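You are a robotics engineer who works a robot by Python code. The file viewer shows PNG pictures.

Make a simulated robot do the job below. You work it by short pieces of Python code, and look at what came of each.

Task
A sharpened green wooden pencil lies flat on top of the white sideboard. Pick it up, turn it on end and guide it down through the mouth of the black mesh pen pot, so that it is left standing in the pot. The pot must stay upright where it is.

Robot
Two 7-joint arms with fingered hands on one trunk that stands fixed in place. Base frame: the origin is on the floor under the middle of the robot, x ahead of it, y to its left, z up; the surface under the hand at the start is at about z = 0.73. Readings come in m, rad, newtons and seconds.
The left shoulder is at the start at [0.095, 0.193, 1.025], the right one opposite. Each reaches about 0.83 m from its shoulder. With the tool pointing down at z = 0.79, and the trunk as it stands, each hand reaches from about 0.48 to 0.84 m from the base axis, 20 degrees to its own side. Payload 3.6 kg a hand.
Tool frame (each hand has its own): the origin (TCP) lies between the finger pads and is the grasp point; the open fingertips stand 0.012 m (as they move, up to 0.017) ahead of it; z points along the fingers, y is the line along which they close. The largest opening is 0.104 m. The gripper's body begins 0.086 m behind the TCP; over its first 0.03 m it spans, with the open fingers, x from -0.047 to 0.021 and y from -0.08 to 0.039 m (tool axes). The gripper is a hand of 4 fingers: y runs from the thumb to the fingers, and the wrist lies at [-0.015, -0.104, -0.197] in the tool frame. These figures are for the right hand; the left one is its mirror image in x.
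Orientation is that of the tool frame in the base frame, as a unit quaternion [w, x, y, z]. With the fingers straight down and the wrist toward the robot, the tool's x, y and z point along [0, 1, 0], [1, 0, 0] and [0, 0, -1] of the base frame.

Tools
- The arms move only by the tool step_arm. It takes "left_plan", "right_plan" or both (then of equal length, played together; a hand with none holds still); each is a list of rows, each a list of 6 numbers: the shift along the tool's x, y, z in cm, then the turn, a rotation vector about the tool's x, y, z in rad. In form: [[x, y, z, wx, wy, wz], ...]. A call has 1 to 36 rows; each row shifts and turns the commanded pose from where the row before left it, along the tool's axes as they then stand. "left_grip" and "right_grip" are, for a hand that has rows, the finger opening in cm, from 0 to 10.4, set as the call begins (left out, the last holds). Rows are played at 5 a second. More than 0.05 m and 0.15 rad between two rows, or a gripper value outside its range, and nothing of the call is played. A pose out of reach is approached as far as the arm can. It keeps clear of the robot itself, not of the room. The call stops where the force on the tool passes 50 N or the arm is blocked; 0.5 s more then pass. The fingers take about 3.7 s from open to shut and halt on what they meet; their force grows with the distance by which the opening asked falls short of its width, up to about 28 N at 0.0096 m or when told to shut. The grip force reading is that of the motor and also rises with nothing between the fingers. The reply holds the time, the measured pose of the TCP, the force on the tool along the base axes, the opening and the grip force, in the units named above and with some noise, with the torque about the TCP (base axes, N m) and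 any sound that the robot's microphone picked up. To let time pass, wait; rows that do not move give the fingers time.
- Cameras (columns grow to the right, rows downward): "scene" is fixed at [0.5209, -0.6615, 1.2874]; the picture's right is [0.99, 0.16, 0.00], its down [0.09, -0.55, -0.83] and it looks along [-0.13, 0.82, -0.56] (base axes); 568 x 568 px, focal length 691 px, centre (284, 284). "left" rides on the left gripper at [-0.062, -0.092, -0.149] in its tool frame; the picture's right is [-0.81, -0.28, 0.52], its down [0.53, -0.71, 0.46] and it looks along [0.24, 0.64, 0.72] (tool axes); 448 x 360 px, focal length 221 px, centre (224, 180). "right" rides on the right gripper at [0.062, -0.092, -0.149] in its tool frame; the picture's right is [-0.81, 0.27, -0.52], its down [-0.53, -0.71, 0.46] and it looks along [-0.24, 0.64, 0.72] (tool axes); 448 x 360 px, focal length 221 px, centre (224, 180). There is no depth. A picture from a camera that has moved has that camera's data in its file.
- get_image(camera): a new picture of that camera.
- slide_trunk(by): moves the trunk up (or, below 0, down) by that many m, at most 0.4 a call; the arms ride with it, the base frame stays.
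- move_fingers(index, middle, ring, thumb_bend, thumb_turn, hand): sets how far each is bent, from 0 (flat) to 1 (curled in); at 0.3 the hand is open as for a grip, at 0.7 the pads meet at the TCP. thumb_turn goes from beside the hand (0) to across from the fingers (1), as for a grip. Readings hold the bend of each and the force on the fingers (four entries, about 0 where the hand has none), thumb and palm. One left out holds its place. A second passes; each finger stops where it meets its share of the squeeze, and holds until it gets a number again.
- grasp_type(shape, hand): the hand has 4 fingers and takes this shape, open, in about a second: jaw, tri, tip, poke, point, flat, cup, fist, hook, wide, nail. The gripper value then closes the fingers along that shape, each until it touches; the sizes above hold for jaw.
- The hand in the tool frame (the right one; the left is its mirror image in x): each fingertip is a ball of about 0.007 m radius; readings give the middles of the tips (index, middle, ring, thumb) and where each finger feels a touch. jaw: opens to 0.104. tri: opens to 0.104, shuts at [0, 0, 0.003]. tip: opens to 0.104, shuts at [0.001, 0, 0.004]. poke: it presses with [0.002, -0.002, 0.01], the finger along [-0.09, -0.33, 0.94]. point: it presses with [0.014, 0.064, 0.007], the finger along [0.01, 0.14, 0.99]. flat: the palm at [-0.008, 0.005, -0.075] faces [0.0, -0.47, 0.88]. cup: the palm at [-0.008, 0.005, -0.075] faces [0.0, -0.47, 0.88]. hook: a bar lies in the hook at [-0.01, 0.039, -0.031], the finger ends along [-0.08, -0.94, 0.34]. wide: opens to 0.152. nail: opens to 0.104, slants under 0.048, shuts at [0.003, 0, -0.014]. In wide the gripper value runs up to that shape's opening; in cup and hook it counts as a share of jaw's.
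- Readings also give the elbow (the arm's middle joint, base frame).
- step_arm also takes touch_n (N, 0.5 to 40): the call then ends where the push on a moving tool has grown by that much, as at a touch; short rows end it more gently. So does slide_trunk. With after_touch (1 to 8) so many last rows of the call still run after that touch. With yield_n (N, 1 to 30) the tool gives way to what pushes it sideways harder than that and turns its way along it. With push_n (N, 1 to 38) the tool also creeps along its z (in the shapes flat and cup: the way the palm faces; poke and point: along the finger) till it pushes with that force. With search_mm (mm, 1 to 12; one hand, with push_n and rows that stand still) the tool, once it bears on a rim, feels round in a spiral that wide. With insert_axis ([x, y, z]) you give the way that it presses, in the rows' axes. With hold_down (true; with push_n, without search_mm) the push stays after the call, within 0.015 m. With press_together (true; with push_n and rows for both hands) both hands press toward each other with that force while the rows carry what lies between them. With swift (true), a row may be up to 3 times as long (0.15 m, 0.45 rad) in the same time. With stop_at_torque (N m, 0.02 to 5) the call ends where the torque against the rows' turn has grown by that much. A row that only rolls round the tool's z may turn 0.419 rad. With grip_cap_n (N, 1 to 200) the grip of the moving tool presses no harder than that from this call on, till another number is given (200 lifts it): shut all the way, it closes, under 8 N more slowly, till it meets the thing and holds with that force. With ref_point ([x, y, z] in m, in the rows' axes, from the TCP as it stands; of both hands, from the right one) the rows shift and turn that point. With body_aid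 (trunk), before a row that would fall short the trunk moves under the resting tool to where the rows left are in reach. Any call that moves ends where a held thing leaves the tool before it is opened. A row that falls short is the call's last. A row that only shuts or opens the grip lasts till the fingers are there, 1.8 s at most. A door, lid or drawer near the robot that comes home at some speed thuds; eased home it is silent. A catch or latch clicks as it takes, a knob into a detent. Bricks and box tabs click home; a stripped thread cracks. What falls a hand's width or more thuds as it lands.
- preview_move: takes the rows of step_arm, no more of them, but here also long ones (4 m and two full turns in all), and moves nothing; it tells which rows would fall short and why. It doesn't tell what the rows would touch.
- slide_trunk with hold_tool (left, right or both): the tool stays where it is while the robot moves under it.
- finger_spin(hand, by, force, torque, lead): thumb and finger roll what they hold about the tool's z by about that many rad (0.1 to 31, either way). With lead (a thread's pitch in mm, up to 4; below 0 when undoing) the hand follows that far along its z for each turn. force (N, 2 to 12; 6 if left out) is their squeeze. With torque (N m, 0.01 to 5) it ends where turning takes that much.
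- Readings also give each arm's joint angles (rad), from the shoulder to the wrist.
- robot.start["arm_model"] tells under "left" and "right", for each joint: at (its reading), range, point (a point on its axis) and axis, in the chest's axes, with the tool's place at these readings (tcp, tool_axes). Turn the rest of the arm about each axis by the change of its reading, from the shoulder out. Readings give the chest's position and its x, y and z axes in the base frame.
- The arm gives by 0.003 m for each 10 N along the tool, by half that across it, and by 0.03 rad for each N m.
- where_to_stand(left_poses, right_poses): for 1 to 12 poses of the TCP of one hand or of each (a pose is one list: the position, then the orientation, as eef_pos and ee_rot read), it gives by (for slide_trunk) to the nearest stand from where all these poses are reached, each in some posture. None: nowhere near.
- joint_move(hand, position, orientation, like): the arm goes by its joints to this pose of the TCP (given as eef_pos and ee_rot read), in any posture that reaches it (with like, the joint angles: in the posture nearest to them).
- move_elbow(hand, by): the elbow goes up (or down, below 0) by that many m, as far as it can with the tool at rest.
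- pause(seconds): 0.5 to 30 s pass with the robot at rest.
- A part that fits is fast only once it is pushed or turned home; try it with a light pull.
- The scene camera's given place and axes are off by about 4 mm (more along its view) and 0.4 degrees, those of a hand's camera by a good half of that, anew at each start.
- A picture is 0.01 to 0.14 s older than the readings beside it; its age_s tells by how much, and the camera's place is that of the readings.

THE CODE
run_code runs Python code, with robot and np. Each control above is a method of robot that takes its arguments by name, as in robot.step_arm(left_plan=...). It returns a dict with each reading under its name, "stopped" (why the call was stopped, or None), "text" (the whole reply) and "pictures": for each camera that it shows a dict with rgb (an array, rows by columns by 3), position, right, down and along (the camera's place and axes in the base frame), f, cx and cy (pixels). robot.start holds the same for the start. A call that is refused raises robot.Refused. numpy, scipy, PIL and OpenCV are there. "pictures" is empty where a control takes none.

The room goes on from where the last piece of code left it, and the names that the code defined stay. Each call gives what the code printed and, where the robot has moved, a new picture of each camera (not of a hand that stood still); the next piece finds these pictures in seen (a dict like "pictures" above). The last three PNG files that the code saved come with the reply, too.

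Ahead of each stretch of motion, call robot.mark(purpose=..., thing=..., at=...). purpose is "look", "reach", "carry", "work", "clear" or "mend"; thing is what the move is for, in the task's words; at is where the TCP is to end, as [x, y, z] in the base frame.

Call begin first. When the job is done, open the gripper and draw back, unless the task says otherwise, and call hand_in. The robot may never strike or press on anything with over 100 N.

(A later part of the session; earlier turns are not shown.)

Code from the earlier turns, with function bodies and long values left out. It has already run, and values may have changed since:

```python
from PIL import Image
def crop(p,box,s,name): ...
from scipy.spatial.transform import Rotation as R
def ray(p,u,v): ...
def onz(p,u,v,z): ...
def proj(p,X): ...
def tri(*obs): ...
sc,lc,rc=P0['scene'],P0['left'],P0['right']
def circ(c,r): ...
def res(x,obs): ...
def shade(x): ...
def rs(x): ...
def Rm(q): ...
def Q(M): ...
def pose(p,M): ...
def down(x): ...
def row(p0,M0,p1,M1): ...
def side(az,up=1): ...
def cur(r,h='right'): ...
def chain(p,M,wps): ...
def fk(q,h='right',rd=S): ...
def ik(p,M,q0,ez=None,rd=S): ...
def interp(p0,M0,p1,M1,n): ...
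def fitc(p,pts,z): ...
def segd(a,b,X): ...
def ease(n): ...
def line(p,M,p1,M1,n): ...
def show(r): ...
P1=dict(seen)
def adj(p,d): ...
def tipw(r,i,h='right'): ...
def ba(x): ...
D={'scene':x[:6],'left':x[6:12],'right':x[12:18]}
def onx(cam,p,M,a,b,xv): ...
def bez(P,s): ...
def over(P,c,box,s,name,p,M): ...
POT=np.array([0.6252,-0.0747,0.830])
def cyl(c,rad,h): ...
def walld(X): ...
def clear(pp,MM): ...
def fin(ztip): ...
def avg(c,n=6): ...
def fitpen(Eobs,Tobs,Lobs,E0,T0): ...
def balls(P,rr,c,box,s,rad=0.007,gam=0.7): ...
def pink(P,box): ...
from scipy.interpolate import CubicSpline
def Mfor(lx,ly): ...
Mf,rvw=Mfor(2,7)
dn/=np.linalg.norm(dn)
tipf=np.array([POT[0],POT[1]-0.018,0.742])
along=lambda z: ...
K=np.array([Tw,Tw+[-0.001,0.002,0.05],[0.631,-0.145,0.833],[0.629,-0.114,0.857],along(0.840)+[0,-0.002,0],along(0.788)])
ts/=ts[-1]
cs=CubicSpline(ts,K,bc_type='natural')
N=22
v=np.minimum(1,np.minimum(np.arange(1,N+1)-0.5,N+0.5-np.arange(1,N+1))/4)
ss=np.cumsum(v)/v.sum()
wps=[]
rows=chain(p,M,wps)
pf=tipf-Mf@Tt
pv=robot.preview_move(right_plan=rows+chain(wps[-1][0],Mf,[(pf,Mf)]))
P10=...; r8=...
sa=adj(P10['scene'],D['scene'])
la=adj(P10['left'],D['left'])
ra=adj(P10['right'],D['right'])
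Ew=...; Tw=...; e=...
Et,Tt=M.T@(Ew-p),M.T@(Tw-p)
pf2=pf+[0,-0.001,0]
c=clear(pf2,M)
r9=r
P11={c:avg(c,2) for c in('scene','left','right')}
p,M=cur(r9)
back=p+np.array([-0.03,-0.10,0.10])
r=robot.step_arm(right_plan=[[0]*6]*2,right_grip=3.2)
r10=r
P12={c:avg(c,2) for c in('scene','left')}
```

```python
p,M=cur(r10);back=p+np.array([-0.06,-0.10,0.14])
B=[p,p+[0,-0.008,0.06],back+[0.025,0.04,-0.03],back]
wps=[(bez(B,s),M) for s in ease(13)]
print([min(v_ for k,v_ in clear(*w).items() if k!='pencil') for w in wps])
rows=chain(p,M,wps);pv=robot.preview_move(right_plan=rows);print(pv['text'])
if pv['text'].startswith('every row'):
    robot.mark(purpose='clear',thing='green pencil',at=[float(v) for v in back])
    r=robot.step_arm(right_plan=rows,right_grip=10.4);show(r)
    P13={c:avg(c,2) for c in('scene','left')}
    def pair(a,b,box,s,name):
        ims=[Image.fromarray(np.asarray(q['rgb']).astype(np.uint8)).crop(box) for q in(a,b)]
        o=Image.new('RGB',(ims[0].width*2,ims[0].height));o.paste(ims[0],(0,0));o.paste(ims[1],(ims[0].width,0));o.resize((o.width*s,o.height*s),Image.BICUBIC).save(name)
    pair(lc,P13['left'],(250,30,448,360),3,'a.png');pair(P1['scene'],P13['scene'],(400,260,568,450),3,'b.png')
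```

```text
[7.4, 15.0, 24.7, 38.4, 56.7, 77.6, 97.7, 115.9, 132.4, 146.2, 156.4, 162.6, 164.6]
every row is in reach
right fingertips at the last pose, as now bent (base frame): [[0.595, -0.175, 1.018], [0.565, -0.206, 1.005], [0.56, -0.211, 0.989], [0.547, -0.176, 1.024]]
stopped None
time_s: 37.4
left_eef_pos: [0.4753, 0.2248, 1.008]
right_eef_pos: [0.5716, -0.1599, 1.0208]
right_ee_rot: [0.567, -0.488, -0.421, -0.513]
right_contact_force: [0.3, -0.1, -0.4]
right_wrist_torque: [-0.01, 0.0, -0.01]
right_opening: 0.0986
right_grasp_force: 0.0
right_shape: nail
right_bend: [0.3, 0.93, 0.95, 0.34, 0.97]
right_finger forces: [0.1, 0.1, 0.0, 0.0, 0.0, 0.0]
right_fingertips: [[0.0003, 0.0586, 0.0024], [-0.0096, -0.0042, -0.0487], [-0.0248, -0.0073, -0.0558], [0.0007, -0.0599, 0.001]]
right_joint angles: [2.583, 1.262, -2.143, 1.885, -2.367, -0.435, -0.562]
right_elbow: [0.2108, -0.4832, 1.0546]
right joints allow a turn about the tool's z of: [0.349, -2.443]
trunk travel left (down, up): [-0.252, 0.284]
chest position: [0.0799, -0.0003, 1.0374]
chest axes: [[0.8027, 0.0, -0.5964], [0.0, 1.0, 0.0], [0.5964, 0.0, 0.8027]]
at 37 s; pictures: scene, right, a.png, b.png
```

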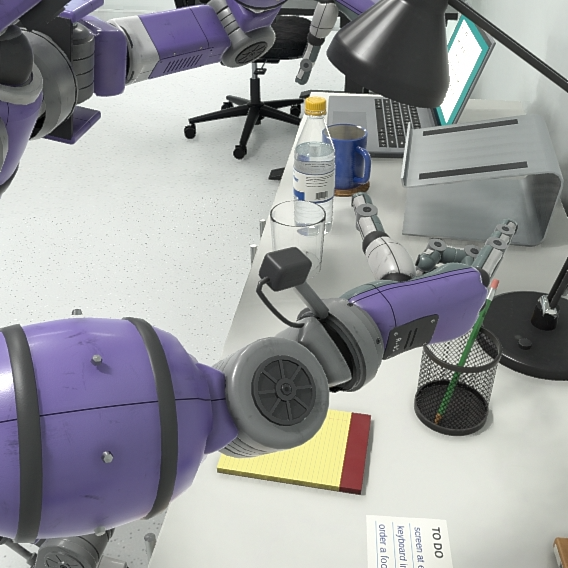

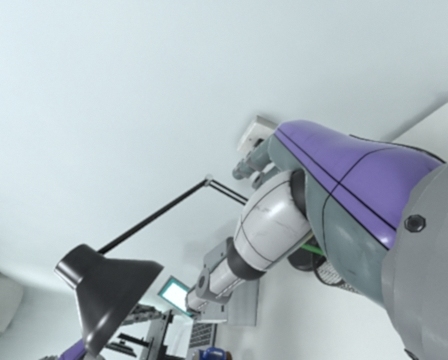

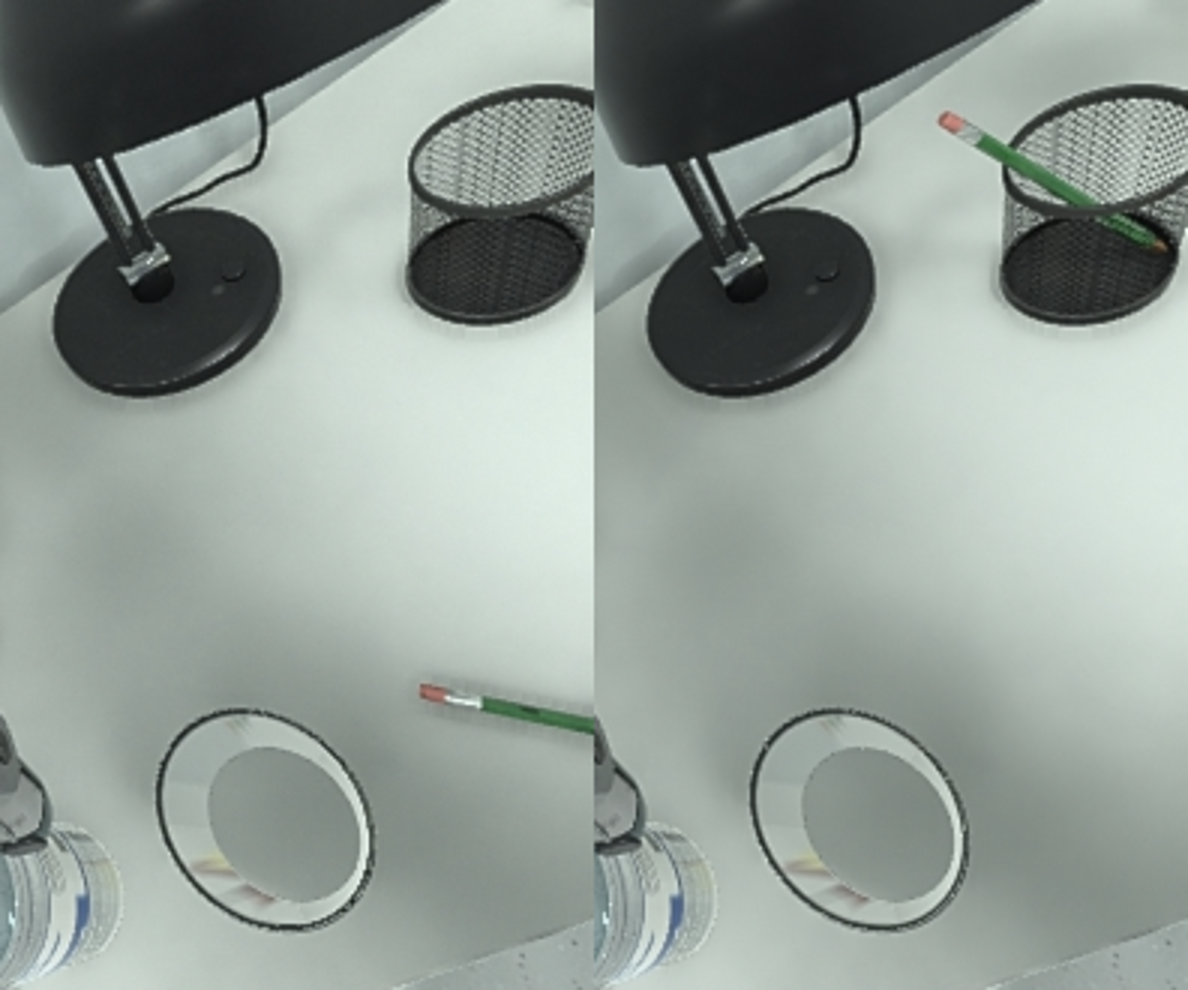

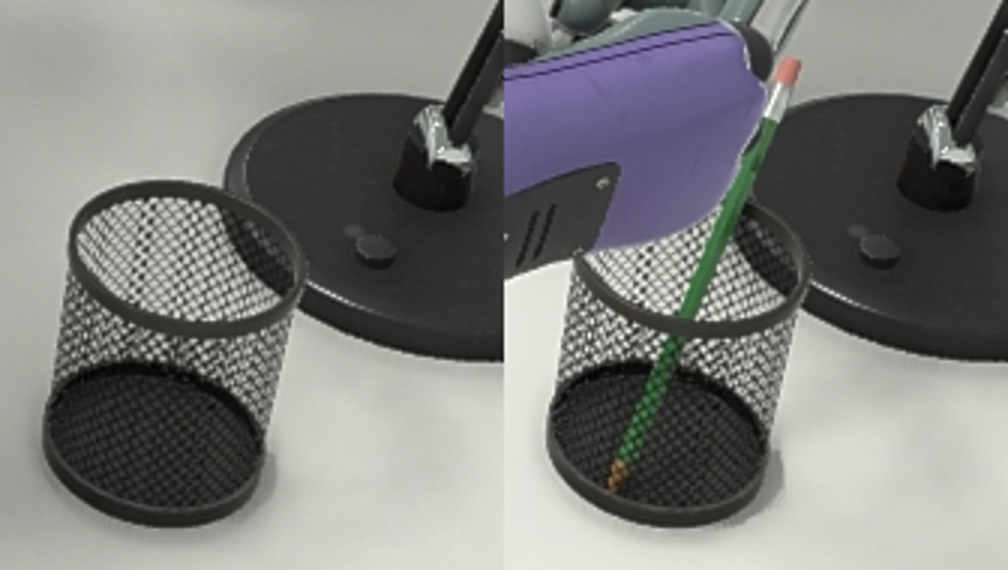

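```python
sa=adj(P13['scene'],D['scene']);la=adj(P13['left'],D['left'])
Ew,e1=tri((sa,380+463/4,240+160/4),(la,348+108/6,413/6));Tw,e2=tri((sa,400+(612-504)/3,260+496/3),(la,348+565/6,682/6))
d=Ew-Tw;print(Ew,Tw,e1,e2,'length',np.linalg.norm(d),'lean',np.degrees(np.arccos(d[2]/np.linalg.norm(d))),'tip radius',np.linalg.norm(Tw[:2]-POT[:2]))
print('eraser shift px',pink(P13['left'],(355,55,385,85))-pink(P12['left'],(355,55,385,85)))
```

```text
[ 0.658  -0.0179  0.8768] [ 0.6065 -0.1063  0.7379] [array([ 1.5, -1. ]), array([0.9, 0.8])] [array([-0.8,  0.3]), array([-0.5, -0.3])] length 0.17254661198945673 lean 36.39674315043781 tip radius 0.036752204508309114
eraser shift px [-0.0202 -0.0173]
at 37 s; pictures: none, as the robot has not moved
```

Request:
hand_in()

```text
Handed in.
```

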